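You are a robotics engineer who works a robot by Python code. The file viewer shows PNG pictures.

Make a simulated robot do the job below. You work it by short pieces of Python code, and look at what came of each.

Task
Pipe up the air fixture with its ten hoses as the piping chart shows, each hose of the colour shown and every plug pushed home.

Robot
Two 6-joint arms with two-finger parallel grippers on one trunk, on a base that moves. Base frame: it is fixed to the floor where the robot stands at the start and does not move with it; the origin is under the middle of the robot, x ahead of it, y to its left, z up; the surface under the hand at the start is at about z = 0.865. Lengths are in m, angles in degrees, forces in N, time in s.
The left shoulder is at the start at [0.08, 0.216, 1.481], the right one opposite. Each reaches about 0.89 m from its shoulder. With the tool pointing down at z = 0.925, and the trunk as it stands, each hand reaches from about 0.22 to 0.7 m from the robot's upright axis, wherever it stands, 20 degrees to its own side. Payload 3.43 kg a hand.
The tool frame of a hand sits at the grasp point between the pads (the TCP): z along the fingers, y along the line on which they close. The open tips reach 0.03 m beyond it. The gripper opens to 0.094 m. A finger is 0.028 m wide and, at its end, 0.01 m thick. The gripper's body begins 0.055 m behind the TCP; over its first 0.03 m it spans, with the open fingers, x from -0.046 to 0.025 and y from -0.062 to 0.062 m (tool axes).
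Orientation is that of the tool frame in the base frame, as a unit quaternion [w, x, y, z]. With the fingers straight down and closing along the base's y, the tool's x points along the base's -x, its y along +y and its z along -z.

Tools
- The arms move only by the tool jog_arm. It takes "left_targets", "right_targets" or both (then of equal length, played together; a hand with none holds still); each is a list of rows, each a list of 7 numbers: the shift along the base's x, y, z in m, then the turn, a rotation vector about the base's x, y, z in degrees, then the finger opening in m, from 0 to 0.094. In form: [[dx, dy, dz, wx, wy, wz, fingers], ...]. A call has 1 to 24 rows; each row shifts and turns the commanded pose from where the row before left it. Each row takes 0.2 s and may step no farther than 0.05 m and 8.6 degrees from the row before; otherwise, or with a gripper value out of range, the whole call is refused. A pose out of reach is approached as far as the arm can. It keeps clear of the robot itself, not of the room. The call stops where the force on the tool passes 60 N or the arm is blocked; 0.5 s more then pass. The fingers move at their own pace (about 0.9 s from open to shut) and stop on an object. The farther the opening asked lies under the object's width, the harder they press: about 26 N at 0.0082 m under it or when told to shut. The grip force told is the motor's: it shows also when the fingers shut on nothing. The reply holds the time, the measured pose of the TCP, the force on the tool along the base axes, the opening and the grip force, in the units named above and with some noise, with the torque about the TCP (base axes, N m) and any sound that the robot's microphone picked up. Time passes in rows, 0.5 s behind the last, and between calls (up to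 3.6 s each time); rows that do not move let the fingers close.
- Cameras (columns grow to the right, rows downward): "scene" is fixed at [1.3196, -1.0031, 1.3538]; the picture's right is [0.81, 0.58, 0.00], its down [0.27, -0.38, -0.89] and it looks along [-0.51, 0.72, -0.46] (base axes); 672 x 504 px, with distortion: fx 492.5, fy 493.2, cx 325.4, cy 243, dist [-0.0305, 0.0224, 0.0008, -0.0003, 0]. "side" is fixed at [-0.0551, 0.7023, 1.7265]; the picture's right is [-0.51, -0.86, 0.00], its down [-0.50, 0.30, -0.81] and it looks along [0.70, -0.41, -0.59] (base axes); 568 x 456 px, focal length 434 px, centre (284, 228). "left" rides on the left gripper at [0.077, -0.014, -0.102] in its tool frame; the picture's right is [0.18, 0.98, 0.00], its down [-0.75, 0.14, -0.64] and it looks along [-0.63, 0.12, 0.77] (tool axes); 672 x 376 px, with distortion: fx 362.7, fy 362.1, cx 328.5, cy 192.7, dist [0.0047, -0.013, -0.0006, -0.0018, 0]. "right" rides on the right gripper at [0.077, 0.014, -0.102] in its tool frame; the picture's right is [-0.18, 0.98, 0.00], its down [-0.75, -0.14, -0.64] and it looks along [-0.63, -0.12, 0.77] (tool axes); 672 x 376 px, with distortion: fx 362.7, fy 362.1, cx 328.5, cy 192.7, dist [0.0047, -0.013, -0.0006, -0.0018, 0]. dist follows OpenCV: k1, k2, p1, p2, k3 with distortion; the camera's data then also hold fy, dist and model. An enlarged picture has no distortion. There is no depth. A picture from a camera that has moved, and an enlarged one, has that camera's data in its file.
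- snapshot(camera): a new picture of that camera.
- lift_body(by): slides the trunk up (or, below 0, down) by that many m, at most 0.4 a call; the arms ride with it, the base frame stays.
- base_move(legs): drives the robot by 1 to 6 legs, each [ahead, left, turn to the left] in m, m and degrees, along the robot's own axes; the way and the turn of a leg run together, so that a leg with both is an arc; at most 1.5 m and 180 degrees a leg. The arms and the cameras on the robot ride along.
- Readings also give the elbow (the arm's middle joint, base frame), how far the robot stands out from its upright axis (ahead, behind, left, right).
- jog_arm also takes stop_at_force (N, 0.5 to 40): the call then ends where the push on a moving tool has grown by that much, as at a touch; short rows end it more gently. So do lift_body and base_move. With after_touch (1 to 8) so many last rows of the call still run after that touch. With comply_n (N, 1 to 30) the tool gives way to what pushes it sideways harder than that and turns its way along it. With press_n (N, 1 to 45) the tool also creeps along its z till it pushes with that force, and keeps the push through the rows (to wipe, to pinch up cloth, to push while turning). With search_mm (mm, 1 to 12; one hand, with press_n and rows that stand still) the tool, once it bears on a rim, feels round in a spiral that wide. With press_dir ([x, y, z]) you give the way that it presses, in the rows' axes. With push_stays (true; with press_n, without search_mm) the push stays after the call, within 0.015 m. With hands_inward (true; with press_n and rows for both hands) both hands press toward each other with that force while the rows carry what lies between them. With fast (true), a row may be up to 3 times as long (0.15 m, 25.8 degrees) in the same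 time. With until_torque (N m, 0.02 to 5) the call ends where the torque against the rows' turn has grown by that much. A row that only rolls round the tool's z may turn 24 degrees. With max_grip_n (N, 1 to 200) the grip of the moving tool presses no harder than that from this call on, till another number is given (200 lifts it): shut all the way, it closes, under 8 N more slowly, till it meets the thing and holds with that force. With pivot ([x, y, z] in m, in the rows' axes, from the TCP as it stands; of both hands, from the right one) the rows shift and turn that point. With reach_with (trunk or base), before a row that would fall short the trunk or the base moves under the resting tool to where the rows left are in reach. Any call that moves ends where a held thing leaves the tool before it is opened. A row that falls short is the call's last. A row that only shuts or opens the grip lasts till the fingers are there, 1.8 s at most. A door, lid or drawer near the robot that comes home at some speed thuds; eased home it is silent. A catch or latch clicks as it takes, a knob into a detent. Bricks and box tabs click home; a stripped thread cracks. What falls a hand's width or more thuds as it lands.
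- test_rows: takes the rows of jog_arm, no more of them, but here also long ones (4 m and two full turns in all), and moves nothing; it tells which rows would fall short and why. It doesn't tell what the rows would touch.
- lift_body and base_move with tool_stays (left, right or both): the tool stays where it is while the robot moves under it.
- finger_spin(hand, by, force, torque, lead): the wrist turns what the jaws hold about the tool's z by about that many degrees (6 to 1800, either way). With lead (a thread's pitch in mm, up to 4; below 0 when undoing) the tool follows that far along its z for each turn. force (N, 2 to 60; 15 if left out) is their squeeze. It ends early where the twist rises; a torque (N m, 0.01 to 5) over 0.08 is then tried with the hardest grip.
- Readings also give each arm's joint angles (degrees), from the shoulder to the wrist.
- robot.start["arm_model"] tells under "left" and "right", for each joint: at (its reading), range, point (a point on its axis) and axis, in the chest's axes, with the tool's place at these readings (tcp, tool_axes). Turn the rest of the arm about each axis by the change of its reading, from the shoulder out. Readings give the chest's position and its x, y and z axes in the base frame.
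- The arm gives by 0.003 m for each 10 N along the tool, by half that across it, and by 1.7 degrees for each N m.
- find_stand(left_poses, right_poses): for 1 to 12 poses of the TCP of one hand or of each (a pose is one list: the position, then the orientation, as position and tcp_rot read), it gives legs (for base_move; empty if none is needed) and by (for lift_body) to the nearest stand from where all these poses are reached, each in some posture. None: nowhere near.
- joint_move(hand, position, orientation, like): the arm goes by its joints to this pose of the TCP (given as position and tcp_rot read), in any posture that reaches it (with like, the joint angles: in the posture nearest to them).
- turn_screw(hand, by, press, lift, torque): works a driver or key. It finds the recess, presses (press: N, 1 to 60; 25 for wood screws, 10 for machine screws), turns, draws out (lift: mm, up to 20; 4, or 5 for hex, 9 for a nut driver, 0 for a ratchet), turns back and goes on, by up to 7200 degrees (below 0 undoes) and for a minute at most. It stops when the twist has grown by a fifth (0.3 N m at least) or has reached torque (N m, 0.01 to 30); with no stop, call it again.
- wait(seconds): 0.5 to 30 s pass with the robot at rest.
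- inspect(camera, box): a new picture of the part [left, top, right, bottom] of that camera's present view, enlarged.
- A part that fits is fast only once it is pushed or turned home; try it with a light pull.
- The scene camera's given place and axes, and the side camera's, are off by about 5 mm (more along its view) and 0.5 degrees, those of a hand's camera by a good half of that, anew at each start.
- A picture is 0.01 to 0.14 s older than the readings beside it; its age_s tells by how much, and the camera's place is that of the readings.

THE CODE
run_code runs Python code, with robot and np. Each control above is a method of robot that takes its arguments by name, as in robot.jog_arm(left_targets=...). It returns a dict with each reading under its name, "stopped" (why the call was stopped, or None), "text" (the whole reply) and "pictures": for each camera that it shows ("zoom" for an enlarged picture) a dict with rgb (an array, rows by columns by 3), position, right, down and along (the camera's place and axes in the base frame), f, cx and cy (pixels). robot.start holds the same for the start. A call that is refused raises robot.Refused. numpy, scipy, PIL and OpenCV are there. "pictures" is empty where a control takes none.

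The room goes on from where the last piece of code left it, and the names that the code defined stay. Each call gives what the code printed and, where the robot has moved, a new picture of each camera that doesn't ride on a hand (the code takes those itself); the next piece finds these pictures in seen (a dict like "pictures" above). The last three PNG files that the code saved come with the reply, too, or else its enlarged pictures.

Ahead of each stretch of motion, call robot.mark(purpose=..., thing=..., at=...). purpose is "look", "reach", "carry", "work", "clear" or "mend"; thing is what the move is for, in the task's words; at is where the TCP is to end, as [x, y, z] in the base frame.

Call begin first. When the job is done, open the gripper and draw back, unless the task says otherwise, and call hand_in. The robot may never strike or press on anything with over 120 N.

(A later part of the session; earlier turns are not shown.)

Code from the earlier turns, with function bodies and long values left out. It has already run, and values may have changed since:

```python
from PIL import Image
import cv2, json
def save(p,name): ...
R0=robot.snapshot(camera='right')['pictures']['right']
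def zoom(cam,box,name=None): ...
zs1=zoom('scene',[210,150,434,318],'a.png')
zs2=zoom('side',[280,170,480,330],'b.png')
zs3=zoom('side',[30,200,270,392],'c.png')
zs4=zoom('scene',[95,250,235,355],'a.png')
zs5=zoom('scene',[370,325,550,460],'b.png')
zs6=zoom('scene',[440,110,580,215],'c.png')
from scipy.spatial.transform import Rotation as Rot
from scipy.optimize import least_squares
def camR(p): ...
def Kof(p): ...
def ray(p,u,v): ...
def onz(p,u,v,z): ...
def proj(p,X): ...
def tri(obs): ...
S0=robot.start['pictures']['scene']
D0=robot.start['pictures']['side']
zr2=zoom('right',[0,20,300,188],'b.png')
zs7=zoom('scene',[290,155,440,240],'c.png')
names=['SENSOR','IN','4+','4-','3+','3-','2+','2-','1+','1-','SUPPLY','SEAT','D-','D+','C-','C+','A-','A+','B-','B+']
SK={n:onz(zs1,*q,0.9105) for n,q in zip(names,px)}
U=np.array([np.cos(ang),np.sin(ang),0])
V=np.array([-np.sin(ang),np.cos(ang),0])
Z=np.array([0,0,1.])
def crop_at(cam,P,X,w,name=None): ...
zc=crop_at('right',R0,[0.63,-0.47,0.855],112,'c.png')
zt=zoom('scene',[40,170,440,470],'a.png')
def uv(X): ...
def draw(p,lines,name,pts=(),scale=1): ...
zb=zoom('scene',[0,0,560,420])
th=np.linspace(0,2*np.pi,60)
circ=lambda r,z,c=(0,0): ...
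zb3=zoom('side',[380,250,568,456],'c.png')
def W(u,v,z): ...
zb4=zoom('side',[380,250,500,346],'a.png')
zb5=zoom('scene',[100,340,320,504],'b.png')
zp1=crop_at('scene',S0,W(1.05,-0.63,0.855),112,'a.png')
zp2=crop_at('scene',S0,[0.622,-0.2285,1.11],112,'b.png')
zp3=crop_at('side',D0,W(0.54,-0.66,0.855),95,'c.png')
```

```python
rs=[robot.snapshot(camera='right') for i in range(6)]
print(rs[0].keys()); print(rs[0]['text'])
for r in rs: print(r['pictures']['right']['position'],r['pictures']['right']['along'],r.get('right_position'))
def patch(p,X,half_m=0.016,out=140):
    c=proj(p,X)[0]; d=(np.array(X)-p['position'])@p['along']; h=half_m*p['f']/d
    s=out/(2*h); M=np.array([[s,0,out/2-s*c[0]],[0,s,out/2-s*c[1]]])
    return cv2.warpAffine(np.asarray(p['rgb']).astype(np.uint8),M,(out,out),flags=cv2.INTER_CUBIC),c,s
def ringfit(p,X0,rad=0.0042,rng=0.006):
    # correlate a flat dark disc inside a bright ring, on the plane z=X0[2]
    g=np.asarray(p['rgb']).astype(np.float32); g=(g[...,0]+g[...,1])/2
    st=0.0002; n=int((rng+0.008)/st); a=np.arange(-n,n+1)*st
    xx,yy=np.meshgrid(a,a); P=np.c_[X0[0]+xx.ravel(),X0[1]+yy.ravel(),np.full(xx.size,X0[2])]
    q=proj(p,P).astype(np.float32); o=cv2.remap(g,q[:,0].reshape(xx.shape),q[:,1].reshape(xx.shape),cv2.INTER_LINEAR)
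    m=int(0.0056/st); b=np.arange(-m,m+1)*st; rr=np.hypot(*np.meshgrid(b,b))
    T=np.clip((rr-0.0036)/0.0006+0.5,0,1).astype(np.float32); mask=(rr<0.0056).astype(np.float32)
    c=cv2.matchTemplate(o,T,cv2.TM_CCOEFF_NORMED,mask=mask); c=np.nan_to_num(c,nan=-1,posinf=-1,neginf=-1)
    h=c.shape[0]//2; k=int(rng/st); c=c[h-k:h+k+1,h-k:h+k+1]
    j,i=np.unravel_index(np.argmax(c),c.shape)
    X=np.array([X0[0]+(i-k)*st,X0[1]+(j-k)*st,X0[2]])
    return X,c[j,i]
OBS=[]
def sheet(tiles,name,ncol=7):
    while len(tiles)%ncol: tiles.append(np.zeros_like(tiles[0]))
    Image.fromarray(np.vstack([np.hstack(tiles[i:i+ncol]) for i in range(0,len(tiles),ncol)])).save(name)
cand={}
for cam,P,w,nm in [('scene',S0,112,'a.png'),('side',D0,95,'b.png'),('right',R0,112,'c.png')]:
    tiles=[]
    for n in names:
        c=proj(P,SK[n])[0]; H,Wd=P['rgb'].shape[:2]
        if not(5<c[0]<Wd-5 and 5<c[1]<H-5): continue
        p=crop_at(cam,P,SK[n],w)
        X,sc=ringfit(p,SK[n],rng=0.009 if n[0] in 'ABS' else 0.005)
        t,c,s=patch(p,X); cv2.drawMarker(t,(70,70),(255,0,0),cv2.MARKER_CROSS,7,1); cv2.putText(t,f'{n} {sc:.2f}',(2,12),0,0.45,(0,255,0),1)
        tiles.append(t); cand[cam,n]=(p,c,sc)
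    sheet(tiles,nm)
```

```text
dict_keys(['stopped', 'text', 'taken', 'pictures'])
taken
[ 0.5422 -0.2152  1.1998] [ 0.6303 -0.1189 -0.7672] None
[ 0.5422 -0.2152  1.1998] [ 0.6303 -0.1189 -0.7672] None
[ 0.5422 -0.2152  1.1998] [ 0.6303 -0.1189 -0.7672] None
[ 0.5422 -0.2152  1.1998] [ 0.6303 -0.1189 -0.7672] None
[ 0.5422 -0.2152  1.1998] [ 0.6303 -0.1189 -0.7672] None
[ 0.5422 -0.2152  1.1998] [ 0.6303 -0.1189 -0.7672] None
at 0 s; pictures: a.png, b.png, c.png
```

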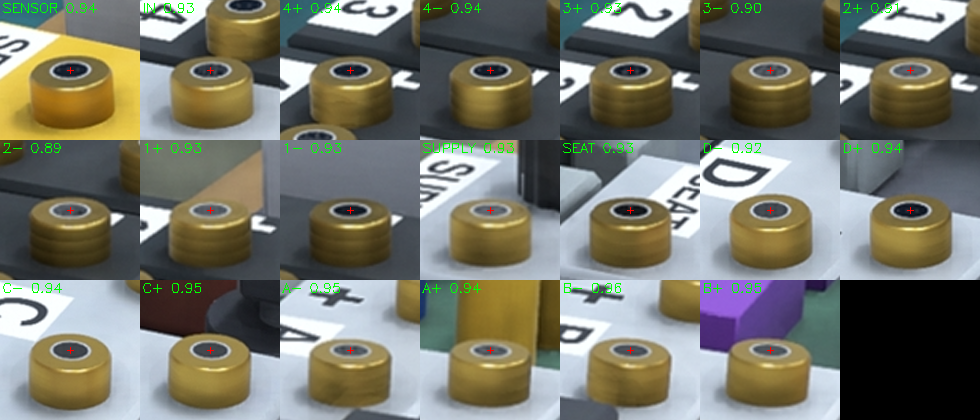

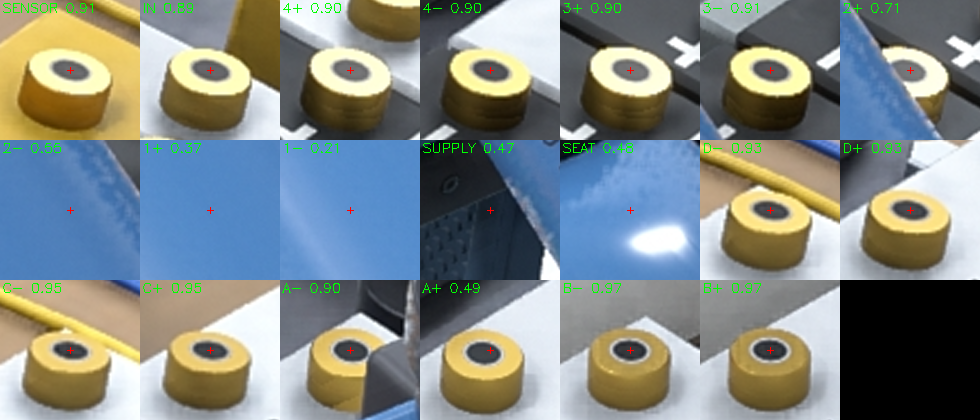

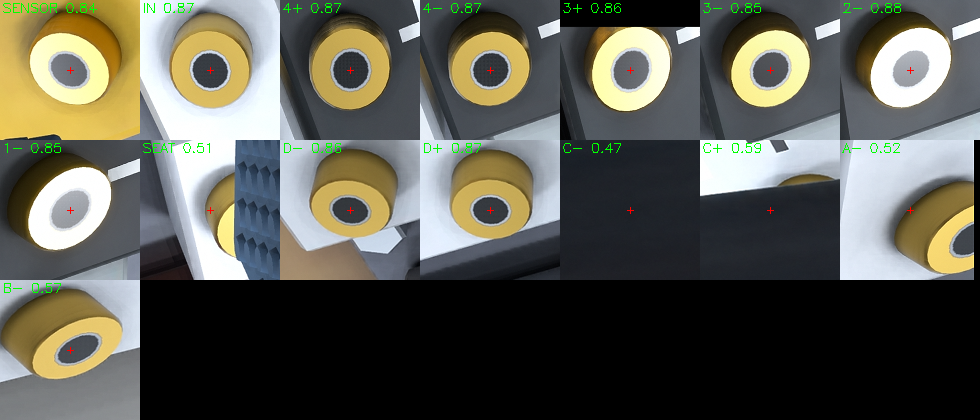

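```python
def meta(p): return {k:v for k,v in p.items() if k!='rgb'}
OBS=[]  # (cam, picture meta, u, v, point, sigma in rad)
def addobs(cam,p,u,v,n,sig_px=1.0,sig_rad=None):
    s=np.hypot(sig_px/p['f'],0.0012 if cam in('left','right') else 0.0002) if sig_rad is None else sig_rad
    OBS.append((cam,meta(p),float(u),float(v),n,s))
for (cam,n),(p,c,sc) in cand.items():
    if sc>0.8: addobs(cam,p,*c,n)
HN=['y','b1','b2','b3','b4','k1','k2','k3']
for h,q in zip(HN,[(273,304),(297,285),(322,266),(345,249),(360,222),(412,196),(434,178),(455,162)]): addobs('side',zp3,*q,h+'Nt',2.5)
for h,q in zip(HN,[(196,269),(221,251),(245,233),(269,215),(286,190),(337,165),(359,148),(382,132)]): addobs('side',zp3,*q,h+'Nr',2.5)
for h,q in zip(HN,[(454,88),(411,119),(365,152),(318,186),(273,231),(160,298),(101,341),(40,385)]): addobs('scene',zs4,*q,h+'Nt',2.5)
for h,q in zip(HN,[(548,113),(503,144),(461,179),(415,215),(371,264),(264,333),(207,376),(147,421)]): addobs('scene',zs4,*q,h+'Nr',2.5)
for h,q in zip(HN,[(167,81),(117,105),(70,127),(24,150)]): addobs('right',zr2,*q,h+'Nt',2.5)
for h,q in zip(HN,[(245,178),(198,198),(153,218),(108,237),(69,269)]): addobs('right',zr2,*q,h+'Nr',2.5)
for h,q in zip(HN,[(400,73),(389,113),(377,155),(365,198),(358,285),(322,350),(306,407),(289,469)]): addobs('scene',zs5,*q,h+'Ft',2.5)
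for h,q in zip(HN,[(289,46),(275,84),(260,123),(244,165),(232,245),(190,309),(169,364),(148,422)]): addobs('scene',zs5,*q,h+'Fr',2.5)
addobs('scene',zs6,258,408,'rNt',3);addobs('side',zs3,492,108,'rNt',3);addobs('scene',zs6,331,484,'k4Nt',3);addobs('side',zs3,522,66,'k4Nt',3)
addobs('scene',zs6,400,219,'k4Fr',3);addobs('side',zs3,184,238,'k4Fr',3)
CAL={c:np.zeros(6) for c in ['scene','side','left','right']}
def corr(cam,p,d=None):
    d=CAL[cam] if d is None else d
    R=camR(p); u_,_,vt=np.linalg.svd(R); R=u_@vt
    q=dict(p); q['position']=np.array(p['position'])+R@d[:3]; R2=R@Rot.from_rotvec(d[3:]).as_matrix()
    q['right'],q['down'],q['along']=R2.T; return q
PT={}
def BA(verbose=True,extra=None):
    global ZS,ZP
    pn=sorted({o[4] for o in OBS}); idx={n:i for i,n in enumerate(pn)}; cams=list(CAL)
    x0=[np.concatenate([CAL[c] for c in cams]),[0.910,0.855]]
    for n in pn:
        if n not in PT:
            o=[o for o in OBS if o[4]==n][0]; PT[n]=onz(o[1],o[2],o[3],0.91 if n in names else 0.855)
        x0.append(PT[n])
    x0=np.concatenate(x0)
    ci=np.array([cams.index(o[0]) for o in OBS]); pi=np.array([idx[o[4]] for o in OBS]); sg=np.array([o[5] for o in OBS])
    Rs=[];Ps=[];ns=[]
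    for o in OBS:
        R=camR(o[1]);u_,_,vt=np.linalg.svd(R);Rs.append(u_@vt);Ps.append(o[1]['position']); ns.append(np.linalg.solve(R,ray(o[1],o[2],o[3])[1]))
    Rs=np.array(Rs);Ps=np.array(Ps);ns=np.array(ns);ns/=np.linalg.norm(ns,axis=1)[:,None]
    pri=np.concatenate([[.004,.004,.007,.007,.007,.007] if c in('scene','side') else [.002,.002,.003,.004,.004,.004] for c in cams])
    issk=np.array([n in names for n in pn]); ispl=np.array([(n not in names) and n[-2:] in('Nt','Nr','Ft','Fr') for n in pn])
    def f(x):
        D=x[:24].reshape(4,6);P=x[26:].reshape(-1,3)
        Xc=np.einsum('nij,ni->nj',Rs,P[pi]-Ps)-D[ci,:3]
        Xc=Rot.from_rotvec(D[ci,3:]).inv().apply(Xc); Xc/=np.linalg.norm(Xc,axis=1)[:,None]
        r=[((Xc-ns)/sg[:,None]).ravel(),x[:24]/pri,(P[issk,2]-x[24])/0.0002,(P[ispl,2]-x[25])/0.0005]
        if extra: r.append(extra({n:P[i] for n,i in idx.items()},D))
        return np.concatenate(r)
    s=least_squares(f,x0,loss='soft_l1',f_scale=2.0,x_scale=1e-3)
    x=s.x
    for i,c in enumerate(cams): CAL[c]=x[6*i:6*i+6]
    for n,i in idx.items(): PT[n]=x[26+3*i:29+3*i]
    ZS,ZP=x[24:26]
    e=np.linalg.norm(f(x)[:3*len(OBS)].reshape(-1,3),axis=1)
    if verbose:
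        for c in cams: print(c,np.round(CAL[c][:3]*1000,1),np.round(np.degrees(CAL[c][3:]),2),'rms',np.round(np.sqrt(np.mean(e[ci==cams.index(c)]**2)),2) if (ci==cams.index(c)).any() else None)
        print('ZS,ZP',ZS,ZP,'worst',[(OBS[i][0],OBS[i][4],round(e[i],1)) for i in np.argsort(-e)[:5]])
    return e
e=BA()
for n in names: print(n,PT[n],uv(PT[n]))
for h in HN:
    for s in 'NF':
        t,r=PT[h+s+'t'],PT[h+s+'r']; d=uv(t-r); print(h+s,uv(t),round(np.linalg.norm(d),4),round(np.degrees(np.arctan2(d[1],d[0])),1))
for n in ['rNt','k4Nt','k4Fr']: print(n,uv(PT[n]))
```

```text
scene [ 0.2  0.7 -1.1] [ 0.15  0.19 -0.13] rms 0.16
side [-0.5 -0.9  2.2] [0.1  0.02 0.05] rms 0.26
left [0. 0. 0.] [-0.  0.  0.] rms None
right [ 0.  -0.3 -0.8] [ 0.05  0.01 -0.13] rms 0.24
ZS,ZP 0.913297139618911 0.8579896493297002 worst [('side', 'k1Nr', np.float64(0.5)), ('right', 'b2Nt', np.float64(0.5)), ('scene', 'k4Fr', np.float64(0.5)), ('side', 'b4Nt', np.float64(0.5)), ('side', 'b2Nt', np.float64(0.4))]
SENSOR [ 0.6635 -0.3436  0.9133] [ 0.5817 -0.469   0.9133]
IN [ 0.6465 -0.2543  0.9133] [ 0.5828 -0.3781  0.9133]
4+ [ 0.6279 -0.2204  0.9133] [ 0.5714 -0.3411  0.9133]
4- [ 0.6731 -0.2119  0.9133] [ 0.6174 -0.3418  0.9133]
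3+ [ 0.6191 -0.1734  0.9133] [ 0.5721 -0.2933  0.9133]
3- [ 0.6643 -0.1648  0.9133] [ 0.6181 -0.2939  0.9133]
2+ [ 0.6102 -0.1262  0.9133] [ 0.5728 -0.2453  0.9133]
2- [ 0.6556 -0.1178  0.9133] [ 0.6189 -0.2461  0.9133]
1+ [ 0.6012 -0.079   0.9133] [ 0.5734 -0.1972  0.9133]
1- [ 0.6465 -0.0706  0.9133] [ 0.6195 -0.1981  0.9133]
SUPPLY [0.5925 0.031  0.9133] [ 0.5868 -0.0877  0.9133]
SEAT [ 0.7339 -0.1413  0.9133] [ 0.691  -0.2848  0.9133]
D- [ 0.7931 -0.3389  0.9133] [ 0.7096 -0.4902  0.9133]
D+ [ 0.7817 -0.28    0.9133] [ 0.7102 -0.4302  0.9133]
C- [ 0.8892 -0.3207  0.9133] [ 0.8074 -0.4915  0.9133]
C+ [ 0.8781 -0.2619  0.9133] [ 0.8083 -0.4317  0.9133]
A- [0.72   0.0458 0.9133] [ 0.7147 -0.0986  0.9133]
A+ [0.7087 0.1047 0.9133] [ 0.7154 -0.0387  0.9133]
B- [0.8161 0.0639 0.9133] [ 0.8125 -0.1001  0.9133]
B+ [0.805  0.1228 0.9133] [ 0.8133 -0.0402  0.9133]
yN [ 0.508  -0.5852  0.858 ] 0.0469 179.3
yF [ 1.0674 -0.5921  0.858 ] 0.0466 1.3
b1N [ 0.5077 -0.6128  0.858 ] 0.046 179.3
b1F [ 1.0672 -0.6202  0.858 ] 0.0466 1.0
b2N [ 0.5071 -0.6405  0.858 ] 0.0468 179.4
b2F [ 1.0668 -0.6479  0.858 ] 0.0467 0.0
b3N [ 0.5069 -0.6678  0.858 ] 0.0468 178.9
b3F [ 1.0665 -0.6747  0.858 ] 0.0469 0.8
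b4N [ 0.513  -0.6999  0.8581] 0.0468 178.0
b4F [ 1.0717 -0.7216  0.858 ] 0.0466 -1.4
k1N [ 0.5054 -0.7501  0.858 ] 0.0476 179.3
k1F [ 1.0654 -0.7577  0.858 ] 0.0468 0.3
k2N [ 0.5054 -0.7783  0.8581] 0.0472 -179.8
k2F [ 1.0651 -0.7848  0.858 ] 0.047 0.9
k3N [ 0.505  -0.8056  0.858 ] 0.0467 -179.7
k3F [ 1.0649 -0.8123  0.858 ] 0.0469 0.5
rNt [1.0125 0.0668 0.858 ]
k4Nt [ 1.0613 -0.0267  0.858 ]
k4Fr [1.059  0.4837 0.8579]
at 0 s; pictures: none, as the robot has not moved
```

```python
d=PT['B+']-PT['C-']+PT['A+']-PT['D-']; ang=np.radians(10.72)
print(np.degrees(np.arctan2(-(PT['B+']-PT['C-'])[0],(PT['B+']-PT['C-'])[1])))
U=np.array([np.cos(ang),np.sin(ang),0]);V=np.array([-np.sin(ang),np.cos(ang),0])
AF=0.015;LS=0.013;LB=0.026;LR=0.008;RS=0.0034
def plug_lines(tip,a,up=Z,col=(255,0,0)):
    a=np.array(a)/np.linalg.norm(a); s=np.cross(up,a); s/=np.linalg.norm(s); w=np.cross(a,s)
    k=np.radians(np.arange(7)*60); hx=(np.outer(np.cos(k),w)+np.outer(np.sin(k),s))*AF/np.sqrt(3)
    k=np.radians(np.arange(25)*15); ci=(np.outer(np.cos(k),w)+np.outer(np.sin(k),s))
    L=[(tip-a*LS+hx,col),(tip-a*(LS+LB)+hx,col),(tip+ci*RS,col),(tip-a*(LS+LB+LR)+ci*0.0025,col)]
    for h in hx[:6]: L.append((np.array([tip-a*LS+h,tip-a*(LS+LB)+h]),col))
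    return L
def allplugs(s): 
    L=[]
    for h in HN: L+=plug_lines(PT[h+s+'t'],PT[h+s+'t']-PT[h+s+'r'])
    return L
draw(corr('scene',zp1),allplugs('F'),'a.png',scale=1.5)
draw(corr('right',zc),allplugs('N'),'b.png',scale=1.5)
def q2R(q): return Rot.from_quat([q[1],q[2],q[3],q[0]]).as_matrix()
def R2q(R):
    q=Rot.from_matrix(R).as_quat(); return [float(q[3]),float(q[0]),float(q[1]),float(q[2])]
def boxl(p,R,lo,hi,col=(255,255,0)):
    L=[];c=np.array([[x,y,z] for x in(lo[0],hi[0]) for y in(lo[1],hi[1]) for z in(lo[2],hi[2])])@R.T+p
    for i in range(8):
        for b in(1,2,4):
            if not i&b: L.append((c[[i,i|b]],col))
    return L
def finger_lines(p,R,w):
    return boxl(p,R,[-.014,w/2,0],[.014,w/2+.01,.03])+boxl(p,R,[-.014,-w/2-.01,0],[.014,-w/2,.03])
st=robot.start
draw(corr('scene',zp2),finger_lines(np.array(st['right_position']),q2R(st['right_tcp_rot']),0.094)+finger_lines(np.array(st['left_position']),q2R(st['left_tcp_rot']),0.094),'c.png',scale=1.5)
```

```text
10.748572130872056
at 0 s; pictures: a.png, b.png, c.png
```

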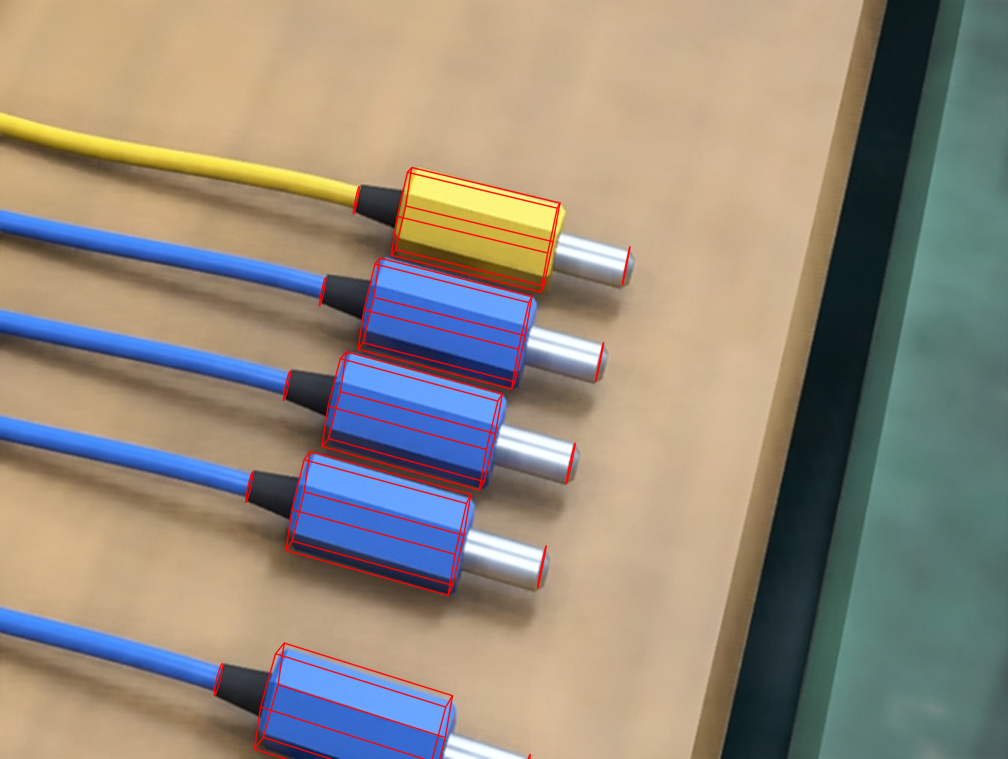

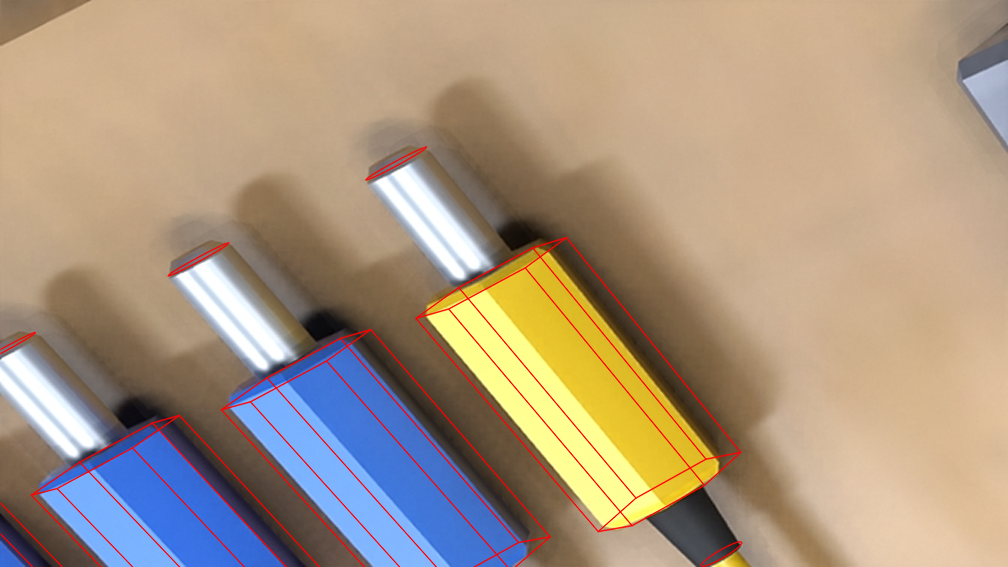

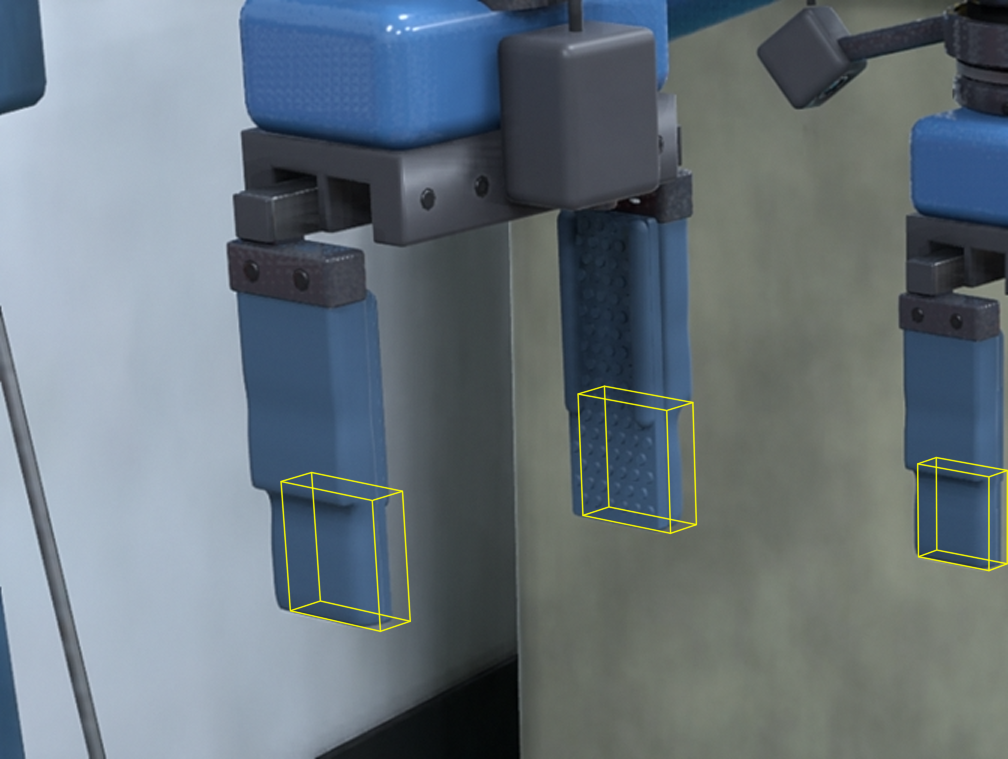

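```python
AF=0.0139
def Rz(a): a=np.radians(a);c,s=np.cos(a),np.sin(a);return np.array([[c,-s,0],[s,c,0],[0,0,1.]])
def Ry(a): a=np.radians(a);c,s=np.cos(a),np.sin(a);return np.array([[c,0,s],[0,1,0],[-s,0,c]])
RD=np.diag([-1.,1,-1]);L1=0.3643;L2=0.3196;O1=5.85;O2=-6.64;LT=0.205
SG={'left':1,'right':-1}
LO=np.array([-107,-66,2,-164,-115,-172.]);HI=np.array([107,124,147,164,115,172.])
# stand = (x,y,heading,chest z)
def fk(h,q,S):
    s=SG[h];Rb=Rz(S[2]);sh=np.array([S[0],S[1],S[3]])+Rb@[0.0796,0.2156*s,0.0002]
    R1=Rb@Rz(s*q[0]); e=sh+R1@Ry(-(q[1]+O1))@[0,0,-L1]; w=e+R1@Ry(-(q[1]+q[2]+O2))@[0,0,-L2]
    R=R1@Ry(-(q[1]+q[2]))@Rz(s*q[3])@Ry(-q[4])@Rz(s*q[5])@RD
    return w+R[:,2]*LT,R,sh,e,w
def wrap(a): return (a+180)%360-180
def ik(h,p,R,S):
    s=SG[h];Rb=Rz(S[2]);sh=np.array([S[0],S[1],S[3]])+Rb@[0.0796,0.2156*s,0.0002]
    d=Rb.T@(p-R[:,2]*LT-sh);D=np.linalg.norm(d)
    if D>L1+L2-1e-4 or D<0.1: return []
    yaw=np.degrees(np.arctan2(d[1],d[0]));r=np.hypot(d[0],d[1]);g=np.degrees(np.arctan2(r,-d[2]))
    a1=np.degrees(np.arccos((L1**2+D*D-L2**2)/(2*L1*D)));a2=np.degrees(np.arccos((L2**2+D*D-L1**2)/(2*L2*D)))
    q2=g-a1-O1;q24=g+a2-O2
    M=(Rb@Rz(yaw)@Ry(-q24)).T@R@RD
    b=np.degrees(np.arccos(np.clip(M[2,2],-1,1)));a=np.degrees(np.arctan2(M[1,2],M[0,2]));c=np.degrees(np.arctan2(M[2,1],-M[2,0]))
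    return [np.array([s*yaw,q2,q24-q2,s*a,-b,s*c]),np.array([s*yaw,q2,q24-q2,wrap(s*a+180),b,wrap(s*c+180)])]
def marg(q): return min(np.min(q-LO),np.min(HI-q),q[2]-22)
def q6(r,h): j=r[h+'_joint angles']; return np.array([j[0],j[1],j[3],j[4],j[5],j[6]],float)
S_0=(0,0,0,1.4805)
for h in SG: print(ik(h,np.array(st[h+'_position']),q2R(st[h+'_tcp_rot']),S_0)[0],fk(h,q6(st,h),S_0)[0])
PHI=40.
def grasp(tip,a,w,phi=None,a0=-0.0005,w0=-0.0065):
    f=np.radians(PHI if phi is None else phi);a=np.array(a,float);a/=np.linalg.norm(a);w=np.array(w,float);w=w-a*(w@a);w/=np.linalg.norm(w)
    z=np.cos(f)*a-np.sin(f)*w;x=np.sin(f)*a+np.cos(f)*w;R=np.array([x,np.cross(z,x),z]).T
    corner=tip-a*(LS+LB/2)+a*a0+w*w0
    return corner-R@[-0.014,0,0.03],R
def hz(psi): psi=np.radians(psi); return np.cos(psi)*U+np.sin(psi)*V
def inspose(n,psi,h=0.0,phi=None): return grasp(PT[n]+Z*(h-LS),-Z,-hz(psi),phi)
def pickpose(n,phi=None):
    a=PT[n+'t']-PT[n+'r'];a[2]=0;return grasp(PT[n+'t'],a,Z,phi)
def stand(u,v,th,z): p=W(u,v,0);return (p[0],p[1],th+np.degrees(ang),z)
def best(h,pose,S):
    s=ik(h,*pose,S)
    if not s: return -99,None
    q=max(s,key=marg);return marg(q),q
print('leg',uv(tri([(corr('scene',zt),190,470),(corr('side',zb4),490,30)])[0]),uv(onz(corr('side',D0),466,330,0.0)))
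for z in(0.81,0.78): print(uv(onz(corr('scene',zb5),52,82,z)),uv(onz(corr('scene',zb5),105,102,z)),uv(onz(corr('scene',zb5),167,125,z)))
import itertools
LEG=np.array([0.525,-0.79])
for hn in ['y','b2','b4','k3']:
  for hN,hF in [('left','right'),('right','left')]:
    out=[]
    for u,v,th,z in itertools.product([.1,.15,.2,.25,.3],np.arange(-.95,-.2,.05),range(-60,41,10),np.arange(1.25,1.51,.05)):
        if np.hypot(u-LEG[0],v-LEG[1])<0.39: continue
        S=stand(u,v,th,z);m2,q2=best(hF,pickpose(hn+'F'),S)
        if m2<0: continue
        m1,q1=best(hN,pickpose(hn+'N'),S)
        out.append((min(m1,m2),u,v,th,z,q1,q2))
    out.sort(key=lambda t:-t[0])
    for o in out[:3]: print(hn,hN,np.round(o[:5],2),None if o[5] is None else np.round(o[5]),np.round(o[6]))
```

```text
[  -5.0051   11.7776   97.8071   -0.0105 -109.4706    4.887 ] [0.5006 0.178  0.9999]
[   1.3624   34.9586   79.3754   -0.003  -114.4486   -1.3636] [ 0.6203 -0.2288  1.0974]
leg [ 0.5676 -0.8024  0.6071] [ 0.5897 -0.9928  0.    ]
[ 0.5501 -0.8166  0.81  ] [ 0.5868 -0.8165  0.81  ] [ 0.6279 -0.816   0.81  ]
[ 0.5191 -0.7937  0.78  ] [ 0.5578 -0.7935  0.78  ] [ 0.6013 -0.7931  0.78  ]
y left [  7.68   0.3   -0.25 -20.     1.35] [ -42.   40.   42.   45. -105.   65.] [-10.  46.  30.  20. -28. 154.]
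y left [  7.2    0.3   -0.25 -10.     1.3 ] [ -51.   48.   36.   44. -108.   65.] [  1.  33.  63.  14. -48. 162.]
y left [  5.38   0.3   -0.3  -10.     1.35] [ -48.   38.   46.   44. -109.   63.] [ -4.  32.  55.  10. -38. 167.]
y right [ -1.05   0.25  -0.5  -30.     1.45] [ -46.   40.   21.   13. -110.   15.] [   3.   32.   36.  -47.  -31. -118.]
y right [ -2.56   0.25  -0.5  -40.     1.4 ] [ -54.   43.   26.   12. -118.   15.] [  15.   20.   66.  -30.  -43. -139.]
y right [ -2.57   0.3   -0.45 -60.     1.4 ] [ -65.   46.   19.    4. -116.    5.] [  34.    6.   85.  -29.  -49. -141.]
b2 left [  8.61   0.3   -0.3  -10.     1.3 ] [ -51.   49.   33.   44. -106.   65.] [  2.  33.  63.  13. -47. 163.]
b2 left [  7.4    0.3   -0.3  -20.     1.35] [ -42.   41.   40.   45. -104.   65.] [-10.  46.  29.  19. -28. 156.]
b2 left [  5.09   0.3   -0.25 -20.     1.25] [ -45.   49.   42.   48. -110.   74.] [ -5.  44.  52.  16. -49. 159.]
b2 right [ -2.74   0.3   -0.45 -60.     1.4 ] [ -59.   44.   23.   -1. -118.   -1.] [  27.   10.   80.  -33.  -50. -134.]
b2 right [ -4.21   0.3   -0.4  -60.     1.4 ] [ -54.   47.   18.   -5. -115.   -6.] [  22.   15.   73.  -38.  -52. -127.]
b2 right [ -5.75   0.25  -0.3  -50.     1.35] [ -37.   50.   22.  -12. -121.  -15.] [   5.   45.   32.  -47.  -49. -111.]
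b4 left [  7.67   0.3   -0.3  -20.     1.25] [ -45.   56.   30.   46. -107.   69.] [ -3.  47.  47.  17. -46. 157.]
b4 left [  4.76   0.3   -0.4  -10.     1.35] [ -48.   44.   34.   42. -106.   59.] [ -2.  34.  52.  10. -37. 167.]
b4 left [  4.43   0.3   -0.35 -20.     1.3 ] [ -43.   42.   46.   46. -111.   70.] [ -8.  45.  42.  14. -38. 161.]
b4 right [ -5.8    0.3   -0.35 -60.     1.35] [ -43.   50.   23.  -14. -121.  -17.] [  12.   30.   59.  -42.  -58. -120.]
b4 right [ -6.97   0.25  -0.4  -50.     1.35] [ -41.   50.   23.   -7. -122.   -9.] [   8.   39.   44.  -42.  -50. -120.]
b4 right [ -8.38   0.25  -0.5  -40.     1.4 ] [ -42.   38.   35.    3. -123.    4.] [   4.   35.   41.  -43.  -41. -120.]
k3 left [  8.69   0.3   -0.4  -20.     1.25] [ -45.   53.   34.   47. -106.   72.] [ -3.  45.  50.  18. -48. 156.]
k3 left [  5.64   0.3   -0.45 -20.     1.3 ] [ -43.   41.   49.   47. -109.   72.] [ -8.  43.  45.  16. -40. 159.]
k3 left [  3.66   0.25  -0.5  -10.     1.3 ] [ -45.   47.   37.   43. -111.   62.] [ -3.  44.  44.  11. -38. 166.]
k3 right [ -9.06   0.3   -0.45 -60.     1.35] [ -43.   46.   31.  -16. -124.  -21.] [  12.   29.   61.  -42.  -60. -119.]
k3 right [-10.59   0.25  -0.5  -50.     1.35] [ -41.   46.   31.  -10. -126.  -13.] [   7.   37.   47.  -42.  -52. -119.]
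k3 right [-12.88   0.15  -0.6  -40.     1.25] [ -42.   63.   15.    1. -128.    1.] [   9.   49.   43.  -32.  -51. -137.]
at 0 s; pictures: none, as the robot has not moved
```

```python
Sc=corr('scene',S0);Dc=corr('side',D0)
zch=zoom('side',[255,120,395,250]); zchc=corr('side',zch)
b=onz(corr('scene',zs1),484,383,0.85); print('chart foot',uv(b), 'cam',uv(Sc['position']))
nrm=np.cross(V,Sc['position']-b);nrm/=np.linalg.norm(nrm)
def onplane(p,u,v,P0,n): o,r=ray(p,u,v);return o+r*((P0-o)@n)/(r@n)
for q in [(70,151),(399,27),(175,450)]: print('chart',uv(onplane(zchc,*q,b,nrm)))
for q in [(470,302),(504,215)]: print('chart base',uv(onz(Sc,*q,0.85)))
print(uv(onz(zchc,51,373,0.85)))
for n in names: print(n,uv(PT[n]))
for h in HN: print(h,uv(PT[h+'Nt']),uv(PT[h+'Ft']))
print('clamp heads',uv(tri([(corr('scene',zs1),484,112),(corr('side',zs2),190,215)])[0]))
print('clamp B head',[uv(onz(corr('scene',zs7),*q,z)) for q,z in [((505,218),0.93),((505,218),0.94)]],[uv(onz(corr('side',zs2),*q,z)) for q,z in [((172,160),0.93),((172,160),0.94)]])
print('pegs',tri([(corr('scene',zs7),421,62),(corr('side',zs2),88,318)]),uv(tri([(corr('scene',zs7),421,62),(corr('side',zs2),88,318)])[0]))
print('knob',uv(onz(corr('scene',zs7),200,95,0.925)))
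print('master top',uv(tri([(corr('scene',zs6),248,110),(corr('side',zs3),297,184)])[0]))
for q in [(207,270),(285,380),(468,268),(385,185)]: print('master',uv(onz(corr('side',zs3),*q,0.862)))
for q in [(148,283),(210,365)]: print('tray',uv(onz(corr('side',zs3),*q,0.875)))
for q in [(341,86),(307,148),(108,122)]: print('tray',uv(onz(corr('scene',zs6),*q,0.875)))
print('red far',uv(onz(corr('scene',zs6),341,165,ZP)))
for q in [(84,338),(468,486),(545,135),(215,243)]: print('table',uv(onz(Sc,*q,0.85)))
zq=zoom('scene',[440,40,600,160],'a.png')
```

```text
chart foot [ 0.8515 -0.4471  0.85  ] cam [ 1.1107 -1.2321  1.3536]
chart [ 0.9938 -0.0249  1.1264]
chart [ 0.9914 -0.4478  1.1218]
chart [ 0.8643 -0.0323  0.8747]
chart base [ 1.0421 -0.4513  0.85  ]
chart base [ 1.051  -0.0253  0.85  ]
[ 1.059  -0.0439  0.85  ]
SENSOR [ 0.588  -0.461   0.9133]
IN [ 0.5879 -0.3701  0.9133]
4+ [ 0.576  -0.3333  0.9133]
4- [ 0.622  -0.3334  0.9133]
3+ [ 0.576  -0.2855  0.9133]
3- [ 0.6221 -0.2855  0.9133]
2+ [ 0.5761 -0.2375  0.9133]
2- [ 0.6222 -0.2377  0.9133]
1+ [ 0.5761 -0.1894  0.9133]
1- [ 0.6221 -0.1896  0.9133]
SUPPLY [ 0.5879 -0.0797  0.9133]
SEAT [ 0.6948 -0.2754  0.9133]
D- [ 0.7162 -0.4805  0.9133]
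D+ [ 0.716  -0.4205  0.9133]
C- [ 0.814  -0.4805  0.9133]
C+ [ 0.8141 -0.4206  0.9133]
A- [ 0.716  -0.0889  0.9133]
A+ [ 0.7158 -0.029   0.9133]
B- [ 0.8138 -0.089   0.9133]
B+ [ 0.8138 -0.0291  0.9133]
y [ 0.5159 -0.5782  0.858 ] [ 1.0754 -0.5776  0.858 ]
b1 [ 0.516  -0.6058  0.858 ] [ 1.0755 -0.6056  0.858 ]
b2 [ 0.5158 -0.6335  0.858 ] [ 1.0755 -0.6334  0.858 ]
b3 [ 0.5159 -0.6609  0.858 ] [ 1.0756 -0.6601  0.858 ]
b4 [ 0.5225 -0.6929  0.8581] [ 1.0814 -0.7069  0.858 ]
k1 [ 0.5156 -0.7431  0.858 ] [ 1.0756 -0.7431  0.858 ]
k2 [ 0.5159 -0.7714  0.8581] [ 1.0757 -0.7703  0.858 ]
k3 [ 0.5159 -0.7986  0.858 ] [ 1.0759 -0.7977  0.858 ]
clamp heads [ 0.7351 -0.1328  0.91  ]
clamp B head [array([ 0.825 , -0.1676,  0.93  ]), array([ 0.8317, -0.1927,  0.94  ])] [array([ 0.7993, -0.1717,  0.93  ]), array([ 0.7903, -0.1607,  0.94  ])]
pegs (array([0.663 , 0.2021, 0.9254]), array([0.008, 0.008])) [0.689  0.0752 0.9254]
knob [ 0.5911 -0.0344  0.925 ]
master top [0.9487 0.3899 0.948 ]
master [0.98   0.5012 0.862 ]
master [0.7846 0.5055 0.862 ]
master [0.7875 0.2777 0.862 ]
master [0.9696 0.2745 0.862 ]
tray [0.9909 0.561  0.875 ]
tray [0.8408 0.5568 0.875 ]
tray [0.9783 0.7956 0.875 ]
tray [0.9756 0.5911 0.875 ]
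tray [0.8267 0.6013 0.875 ]
red far [0.9999 0.6181 0.858 ]
table [ 0.4934 -0.8198  0.85  ]
table [ 1.1072 -0.8291  0.85  ]
table [1.1043 0.8353 0.85  ]
table [ 0.4876 -0.4558  0.85  ]
at 0 s; pictures: a.png
```

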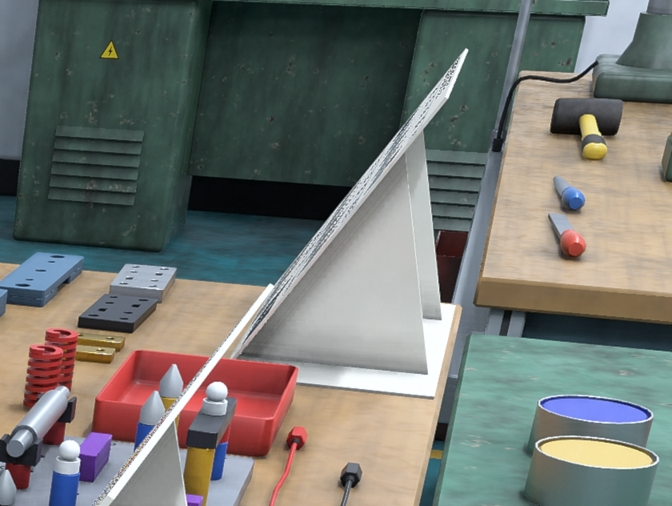

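```python
BOX={'table':([.488,-.83,.80],[1.108,1.6,.85]),'plate':([.515,-.525,.85],[.85,.015,.863]),
 'front':([.53,-.495,.85],[.665,-.02,.9135]),'knob':([.575,-.05,.85],[.61,-.015,.93]),
 'seat':([.675,-.3,.85],[.72,-.21,.9135]),'CD':([.69,-.505,.85],[.84,-.395,.9135]),'AB':([.69,-.115,.85],[.84,-.005,.9135]),
 'headsR':([.70,-.385,.85],[.83,-.31,.938]),'headsL':([.70,-.2,.85],[.83,-.125,.938]),'work':([.71,-.33,.85],[.82,-.18,.915]),
 'pegs':([.53,.04,.85],[.86,.26,.928]),'master':([.785,.275,.85],[.98,.505,.952]),'tray':([.825,.565,.85],[.985,.8,.89]),
 'chartback':([.9,-.45,.85],[1.05,-.025,.856]),'tools':([.52,.55,.85],[.8,.8,.96]),'green':([1.13,-2,0],[2,2,.87])}
CH0=np.array([.8515,.85]);CH1=np.array([.994,1.127]);CH2=np.array([1.0,.85])
def seg2(P,a,b):
    t=np.clip((P-a)@(b-a)/((b-a)@(b-a)),0,1);return np.linalg.norm(P-a-t[:,None]*(b-a),axis=1)
TF=np.array([U,V,Z])
def envd(P,r,skip=()):
    Q=P@TF.T;o={}
    for n,(lo,hi) in BOX.items():
        if n in skip: continue
        d=np.maximum(np.array(lo)-Q,Q-np.array(hi));o[n]=np.min(np.linalg.norm(np.maximum(d,0),axis=1)+np.minimum(d.max(1),0)-r)
    d2=np.minimum(seg2(Q[:,[0,2]],CH0,CH1),seg2(Q[:,[0,2]],CH2,CH1));dv=np.maximum(0,np.maximum(-.449-Q[:,1],Q[:,1]+.023))
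    o['chart']=np.min(np.hypot(d2,dv)-r)
    return o
def hand_sph(h,w=0.02):
    P=[];r=[]
    for z in(-.065,-.1):
        for x in(-.015,.015):
            for y in(-.045,-.015,.015,.045): P.append([x,y,z]);r.append(.012)
    for z in(-.07,-.092):
        for y in(-.008,.008): P.append([-.034,y,z]);r.append(.013)
    P.append([.086,-.014*SG[h],-.113]);r.append(.021);P.append([.055,-.007*SG[h],-.12]);r.append(.012)
    for z in(-.13,-.16): P.append([0,0,z]);r.append(.042)
    P.append([0,0,-.205]);r.append(.052)
    return np.array(P),np.array(r)
def fing_sph(w):
    P=[];r=[]
    for s in(-1,1):
        for x in(-.009,.009):
            for z in(.025,.015,.005): P.append([x,s*(w/2+.005),z]);r.append(.005)
            for z in(-.008,-.025,-.045): P.append([x*.8,s*(w/2+.0075),z]);r.append(.008)
    return np.array(P),np.array(r)
def arm_sph(h,q,S,w=0.02):
    p,R,sh,e,wr=fk(h,q,S);P,r=hand_sph(h)
    A=[sh+(e-sh)*t for t in np.linspace(.1,1,7)]+[e+(wr-e)*t+np.array([0,0,-.012*np.sin(np.pi*t)]) for t in np.linspace(.14,.86,6)]
    F,fr=fing_sph(w)
    return np.vstack([P@R.T+p,A]),np.concatenate([r,[.06]*7,[.055]*6]),F@R.T+p,fr
def bodyd(P,r,S):
    Q=(P-[S[0],S[1],0])@Rz(S[2]);d=np.maximum(np.array([-.2,-.075,0])-Q,Q-np.array([.0,.075,2]))
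    return np.min(np.linalg.norm(np.maximum(d,0),axis=1)-r)
def info(h,pose,S):
    m,q=best(h,pose,S)
    if q is None: return 'unreach'
    P,r,F,fr=arm_sph(h,q,S);e=envd(P,r);k=min(e,key=e.get)
    return f'{np.round(q).astype(int)} m={m:.0f} env {k} {e[k]:.3f} body {bodyd(P,r,S):.3f}'
for (u,v,th) in [(0.30,-0.25,-15),(0.28,-0.27,-10),(0.28,-0.35,-10)]:
    print('stand',u,v,th)
    for z in (1.28,1.33):
      for hn in ('y','b2'):
        S=stand(u,v,th,z);print(z,hn,info('left',pickpose(hn+'N'),S),'|',info('right',pickpose(hn+'F'),S))
    S=stand(u,v,th,1.48)
    for h,n,ps in [('left','SEAT',-70),('right','SENSOR',45),('left','2-',0),('left','4+',0),('left','2-',-30),('right','C-',90),('right','D+',60),('left','B+',-90),('left','A-',-90),('right','1-',0),('right','1+',30),('right','3+',30)]:
        print('  ',h,n,ps,info(h,inspose(n,ps),S))
```

```text
stand 0.3 -0.25 -15
1.28 y [ -46   42   51   47 -113   73] m=2 env front 0.026 body 0.096 | [ -4  37  60  13 -48 163] m=9 env table 0.037 body 0.114
1.28 b2 unreach | [  1  40  55  17 -47 157] m=15 env table 0.037 body 0.116
1.33 y [ -46   44   38   44 -106   65] m=9 env front 0.026 body 0.096 | [ -4  38  49  16 -39 159] m=13 env table 0.037 body 0.114
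1.33 b2 unreach | [  1  41  43  21 -37 152] m=20 env table 0.037 body 0.117
   left SEAT -70 [ -3 -22 112  33 -68 -59] m=35 env headsL 0.031 body 0.084
   right SENSOR 45 [ 15 -28 116  39 -80 -79] m=31 env front 0.056 body 0.045
   left 2- 0 [-64 -28 117 -40 -82  82] m=30 env front 0.055 body 0.078
   left 4+ 0 [-78 -13 106 -40 -94  90] m=21 env front 0.062 body 0.054
   left 2- -30 [-46 -39 122 -25 -50  41] m=25 env front 0.055 body 0.102
   right C- 90 [   3   29   52   38  -94 -109] m=21 env CD 0.073 body 0.114
   right D+ 60 [ -2  -5  98  38 -82 -75] m=33 env front 0.055 body 0.102
   left B+ -90 [  41   11   79   37 -107 -110] m=8 env pegs 0.023 body 0.112
   left A- -90 [  39   -7  100   38 -108 -107] m=7 env pegs 0.023 body 0.094
   right 1- 0 [-78  -5  98 -36 -76  67] m=29 env front 0.055 body 0.053
   right 1+ 30 [-75 -18 110 -22 -58  36] m=32 env front 0.055 body 0.058
   right 3+ 30 [-59 -30 118 -12 -49  18] m=29 env front 0.055 body 0.086
stand 0.28 -0.27 -10
1.28 y [ -48   44   46   45 -114   69] m=1 env front 0.026 body 0.094 | [ -1  36  61  11 -48 165] m=7 env table 0.037 body 0.115
1.28 b2 unreach | [  4  39  57  16 -47 160] m=12 env table 0.037 body 0.117
1.33 y [ -48   48   29   42 -105   59] m=7 env front 0.026 body 0.095 | [ -1  37  50  14 -39 162] m=10 env table 0.037 body 0.115
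1.33 b2 unreach | [  4  40  45  19 -38 155] m=17 env table 0.037 body 0.117
   left SEAT -70 [ -3 -16 109  35 -71 -62] m=38 env headsL 0.031 body 0.085
   right SENSOR 45 [ 15 -29 117  39 -76 -76] m=30 env front 0.056 body 0.043
   left 2- 0 [-57 -28 116 -38 -74  73] m=31 env front 0.055 body 0.090
   left 4+ 0 [-75 -15 107 -40 -89  84] m=26 env front 0.062 body 0.060
   left 2- -30 [-34 -36 121 -12 -46  20] m=26 env front 0.055 body 0.104
   right C- 90 [   6   28   54   38  -94 -107] m=21 env CD 0.073 body 0.114
   right D+ 60 [  1  -5  99  38 -80 -73] m=35 env front 0.055 body 0.102
   left B+ -90 [  35   18   70   37 -104 -111] m=11 env pegs 0.023 body 0.115
   left A- -90 [  33   -1   94   38 -107 -106] m=8 env pegs 0.023 body 0.104
   right 1- 0 [-75  -3  96 -37 -77  68] m=32 env front 0.055 body 0.059
   right 1+ 30 [-72 -15 108 -23 -59  38] m=35 env front 0.055 body 0.064
   right 3+ 30 [-58 -28 117 -15 -51  23] m=30 env front 0.055 body 0.088
stand 0.28 -0.35 -10
1.28 y [ -43   30   72   49 -125   74] m=-10 env front 0.012 body 0.098 | [ -9  35  63   3 -48 176] m=-4 env table 0.037 body 0.111
1.28 b2 [ -47   39   56   47 -118   71] m=-3 env table 0.037 body 0.095 | [ -4  36  62   7 -48 171] m=1 env table 0.037 body 0.113
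1.33 y [ -43   30   63   45 -119   67] m=-4 env front 0.026 body 0.098 | [ -9  35  53   4 -39 175] m=-3 env table 0.037 body 0.111
1.33 b2 [ -47   41   44   43 -111   63] m=4 env table 0.037 body 0.096 | [ -4  36  52   8 -39 169] m=3 env table 0.037 body 0.114
   left SEAT -70 [ 15 -17 109  39 -82 -77] m=33 env headsL 0.031 body 0.062
   right SENSOR 45 [-12 -31 118  31 -59 -52] m=29 env front 0.056 body 0.094
   left 2- 0 [-40 -39 122 -35 -60  62] m=25 env front 0.055 body 0.104
   left 4+ 0 [-72 -27 116 -40 -84  85] m=31 env front 0.062 body 0.065
   left 2- -30 [  5 -42 123  22 -45 -35] m=24 env front 0.055 body 0.063
   right C- 90 [ -3  25  60  40 -90 -99] m=25 env CD 0.073 body 0.111
   right D+ 60 [-14  -6  99  34 -72 -61] m=43 env front 0.055 body 0.101
   left B+ -90 [  44   26   58   34 -106 -121] m=9 env pegs 0.023 body 0.120
   left A- -90 [  44    5   87   35 -113 -116] m=2 env pegs 0.023 body 0.108
   right 1- 0 [-79   9  82 -38 -78  73] m=28 env front 0.055 body 0.048
   right 1+ 30 [-79  -4  97 -27 -63  45] m=28 env front 0.055 body 0.052
   right 3+ 30 [-70 -18 110 -23 -58  37] m=37 env front 0.055 body 0.067
at 0 s; pictures: none, as the robot has not moved
```

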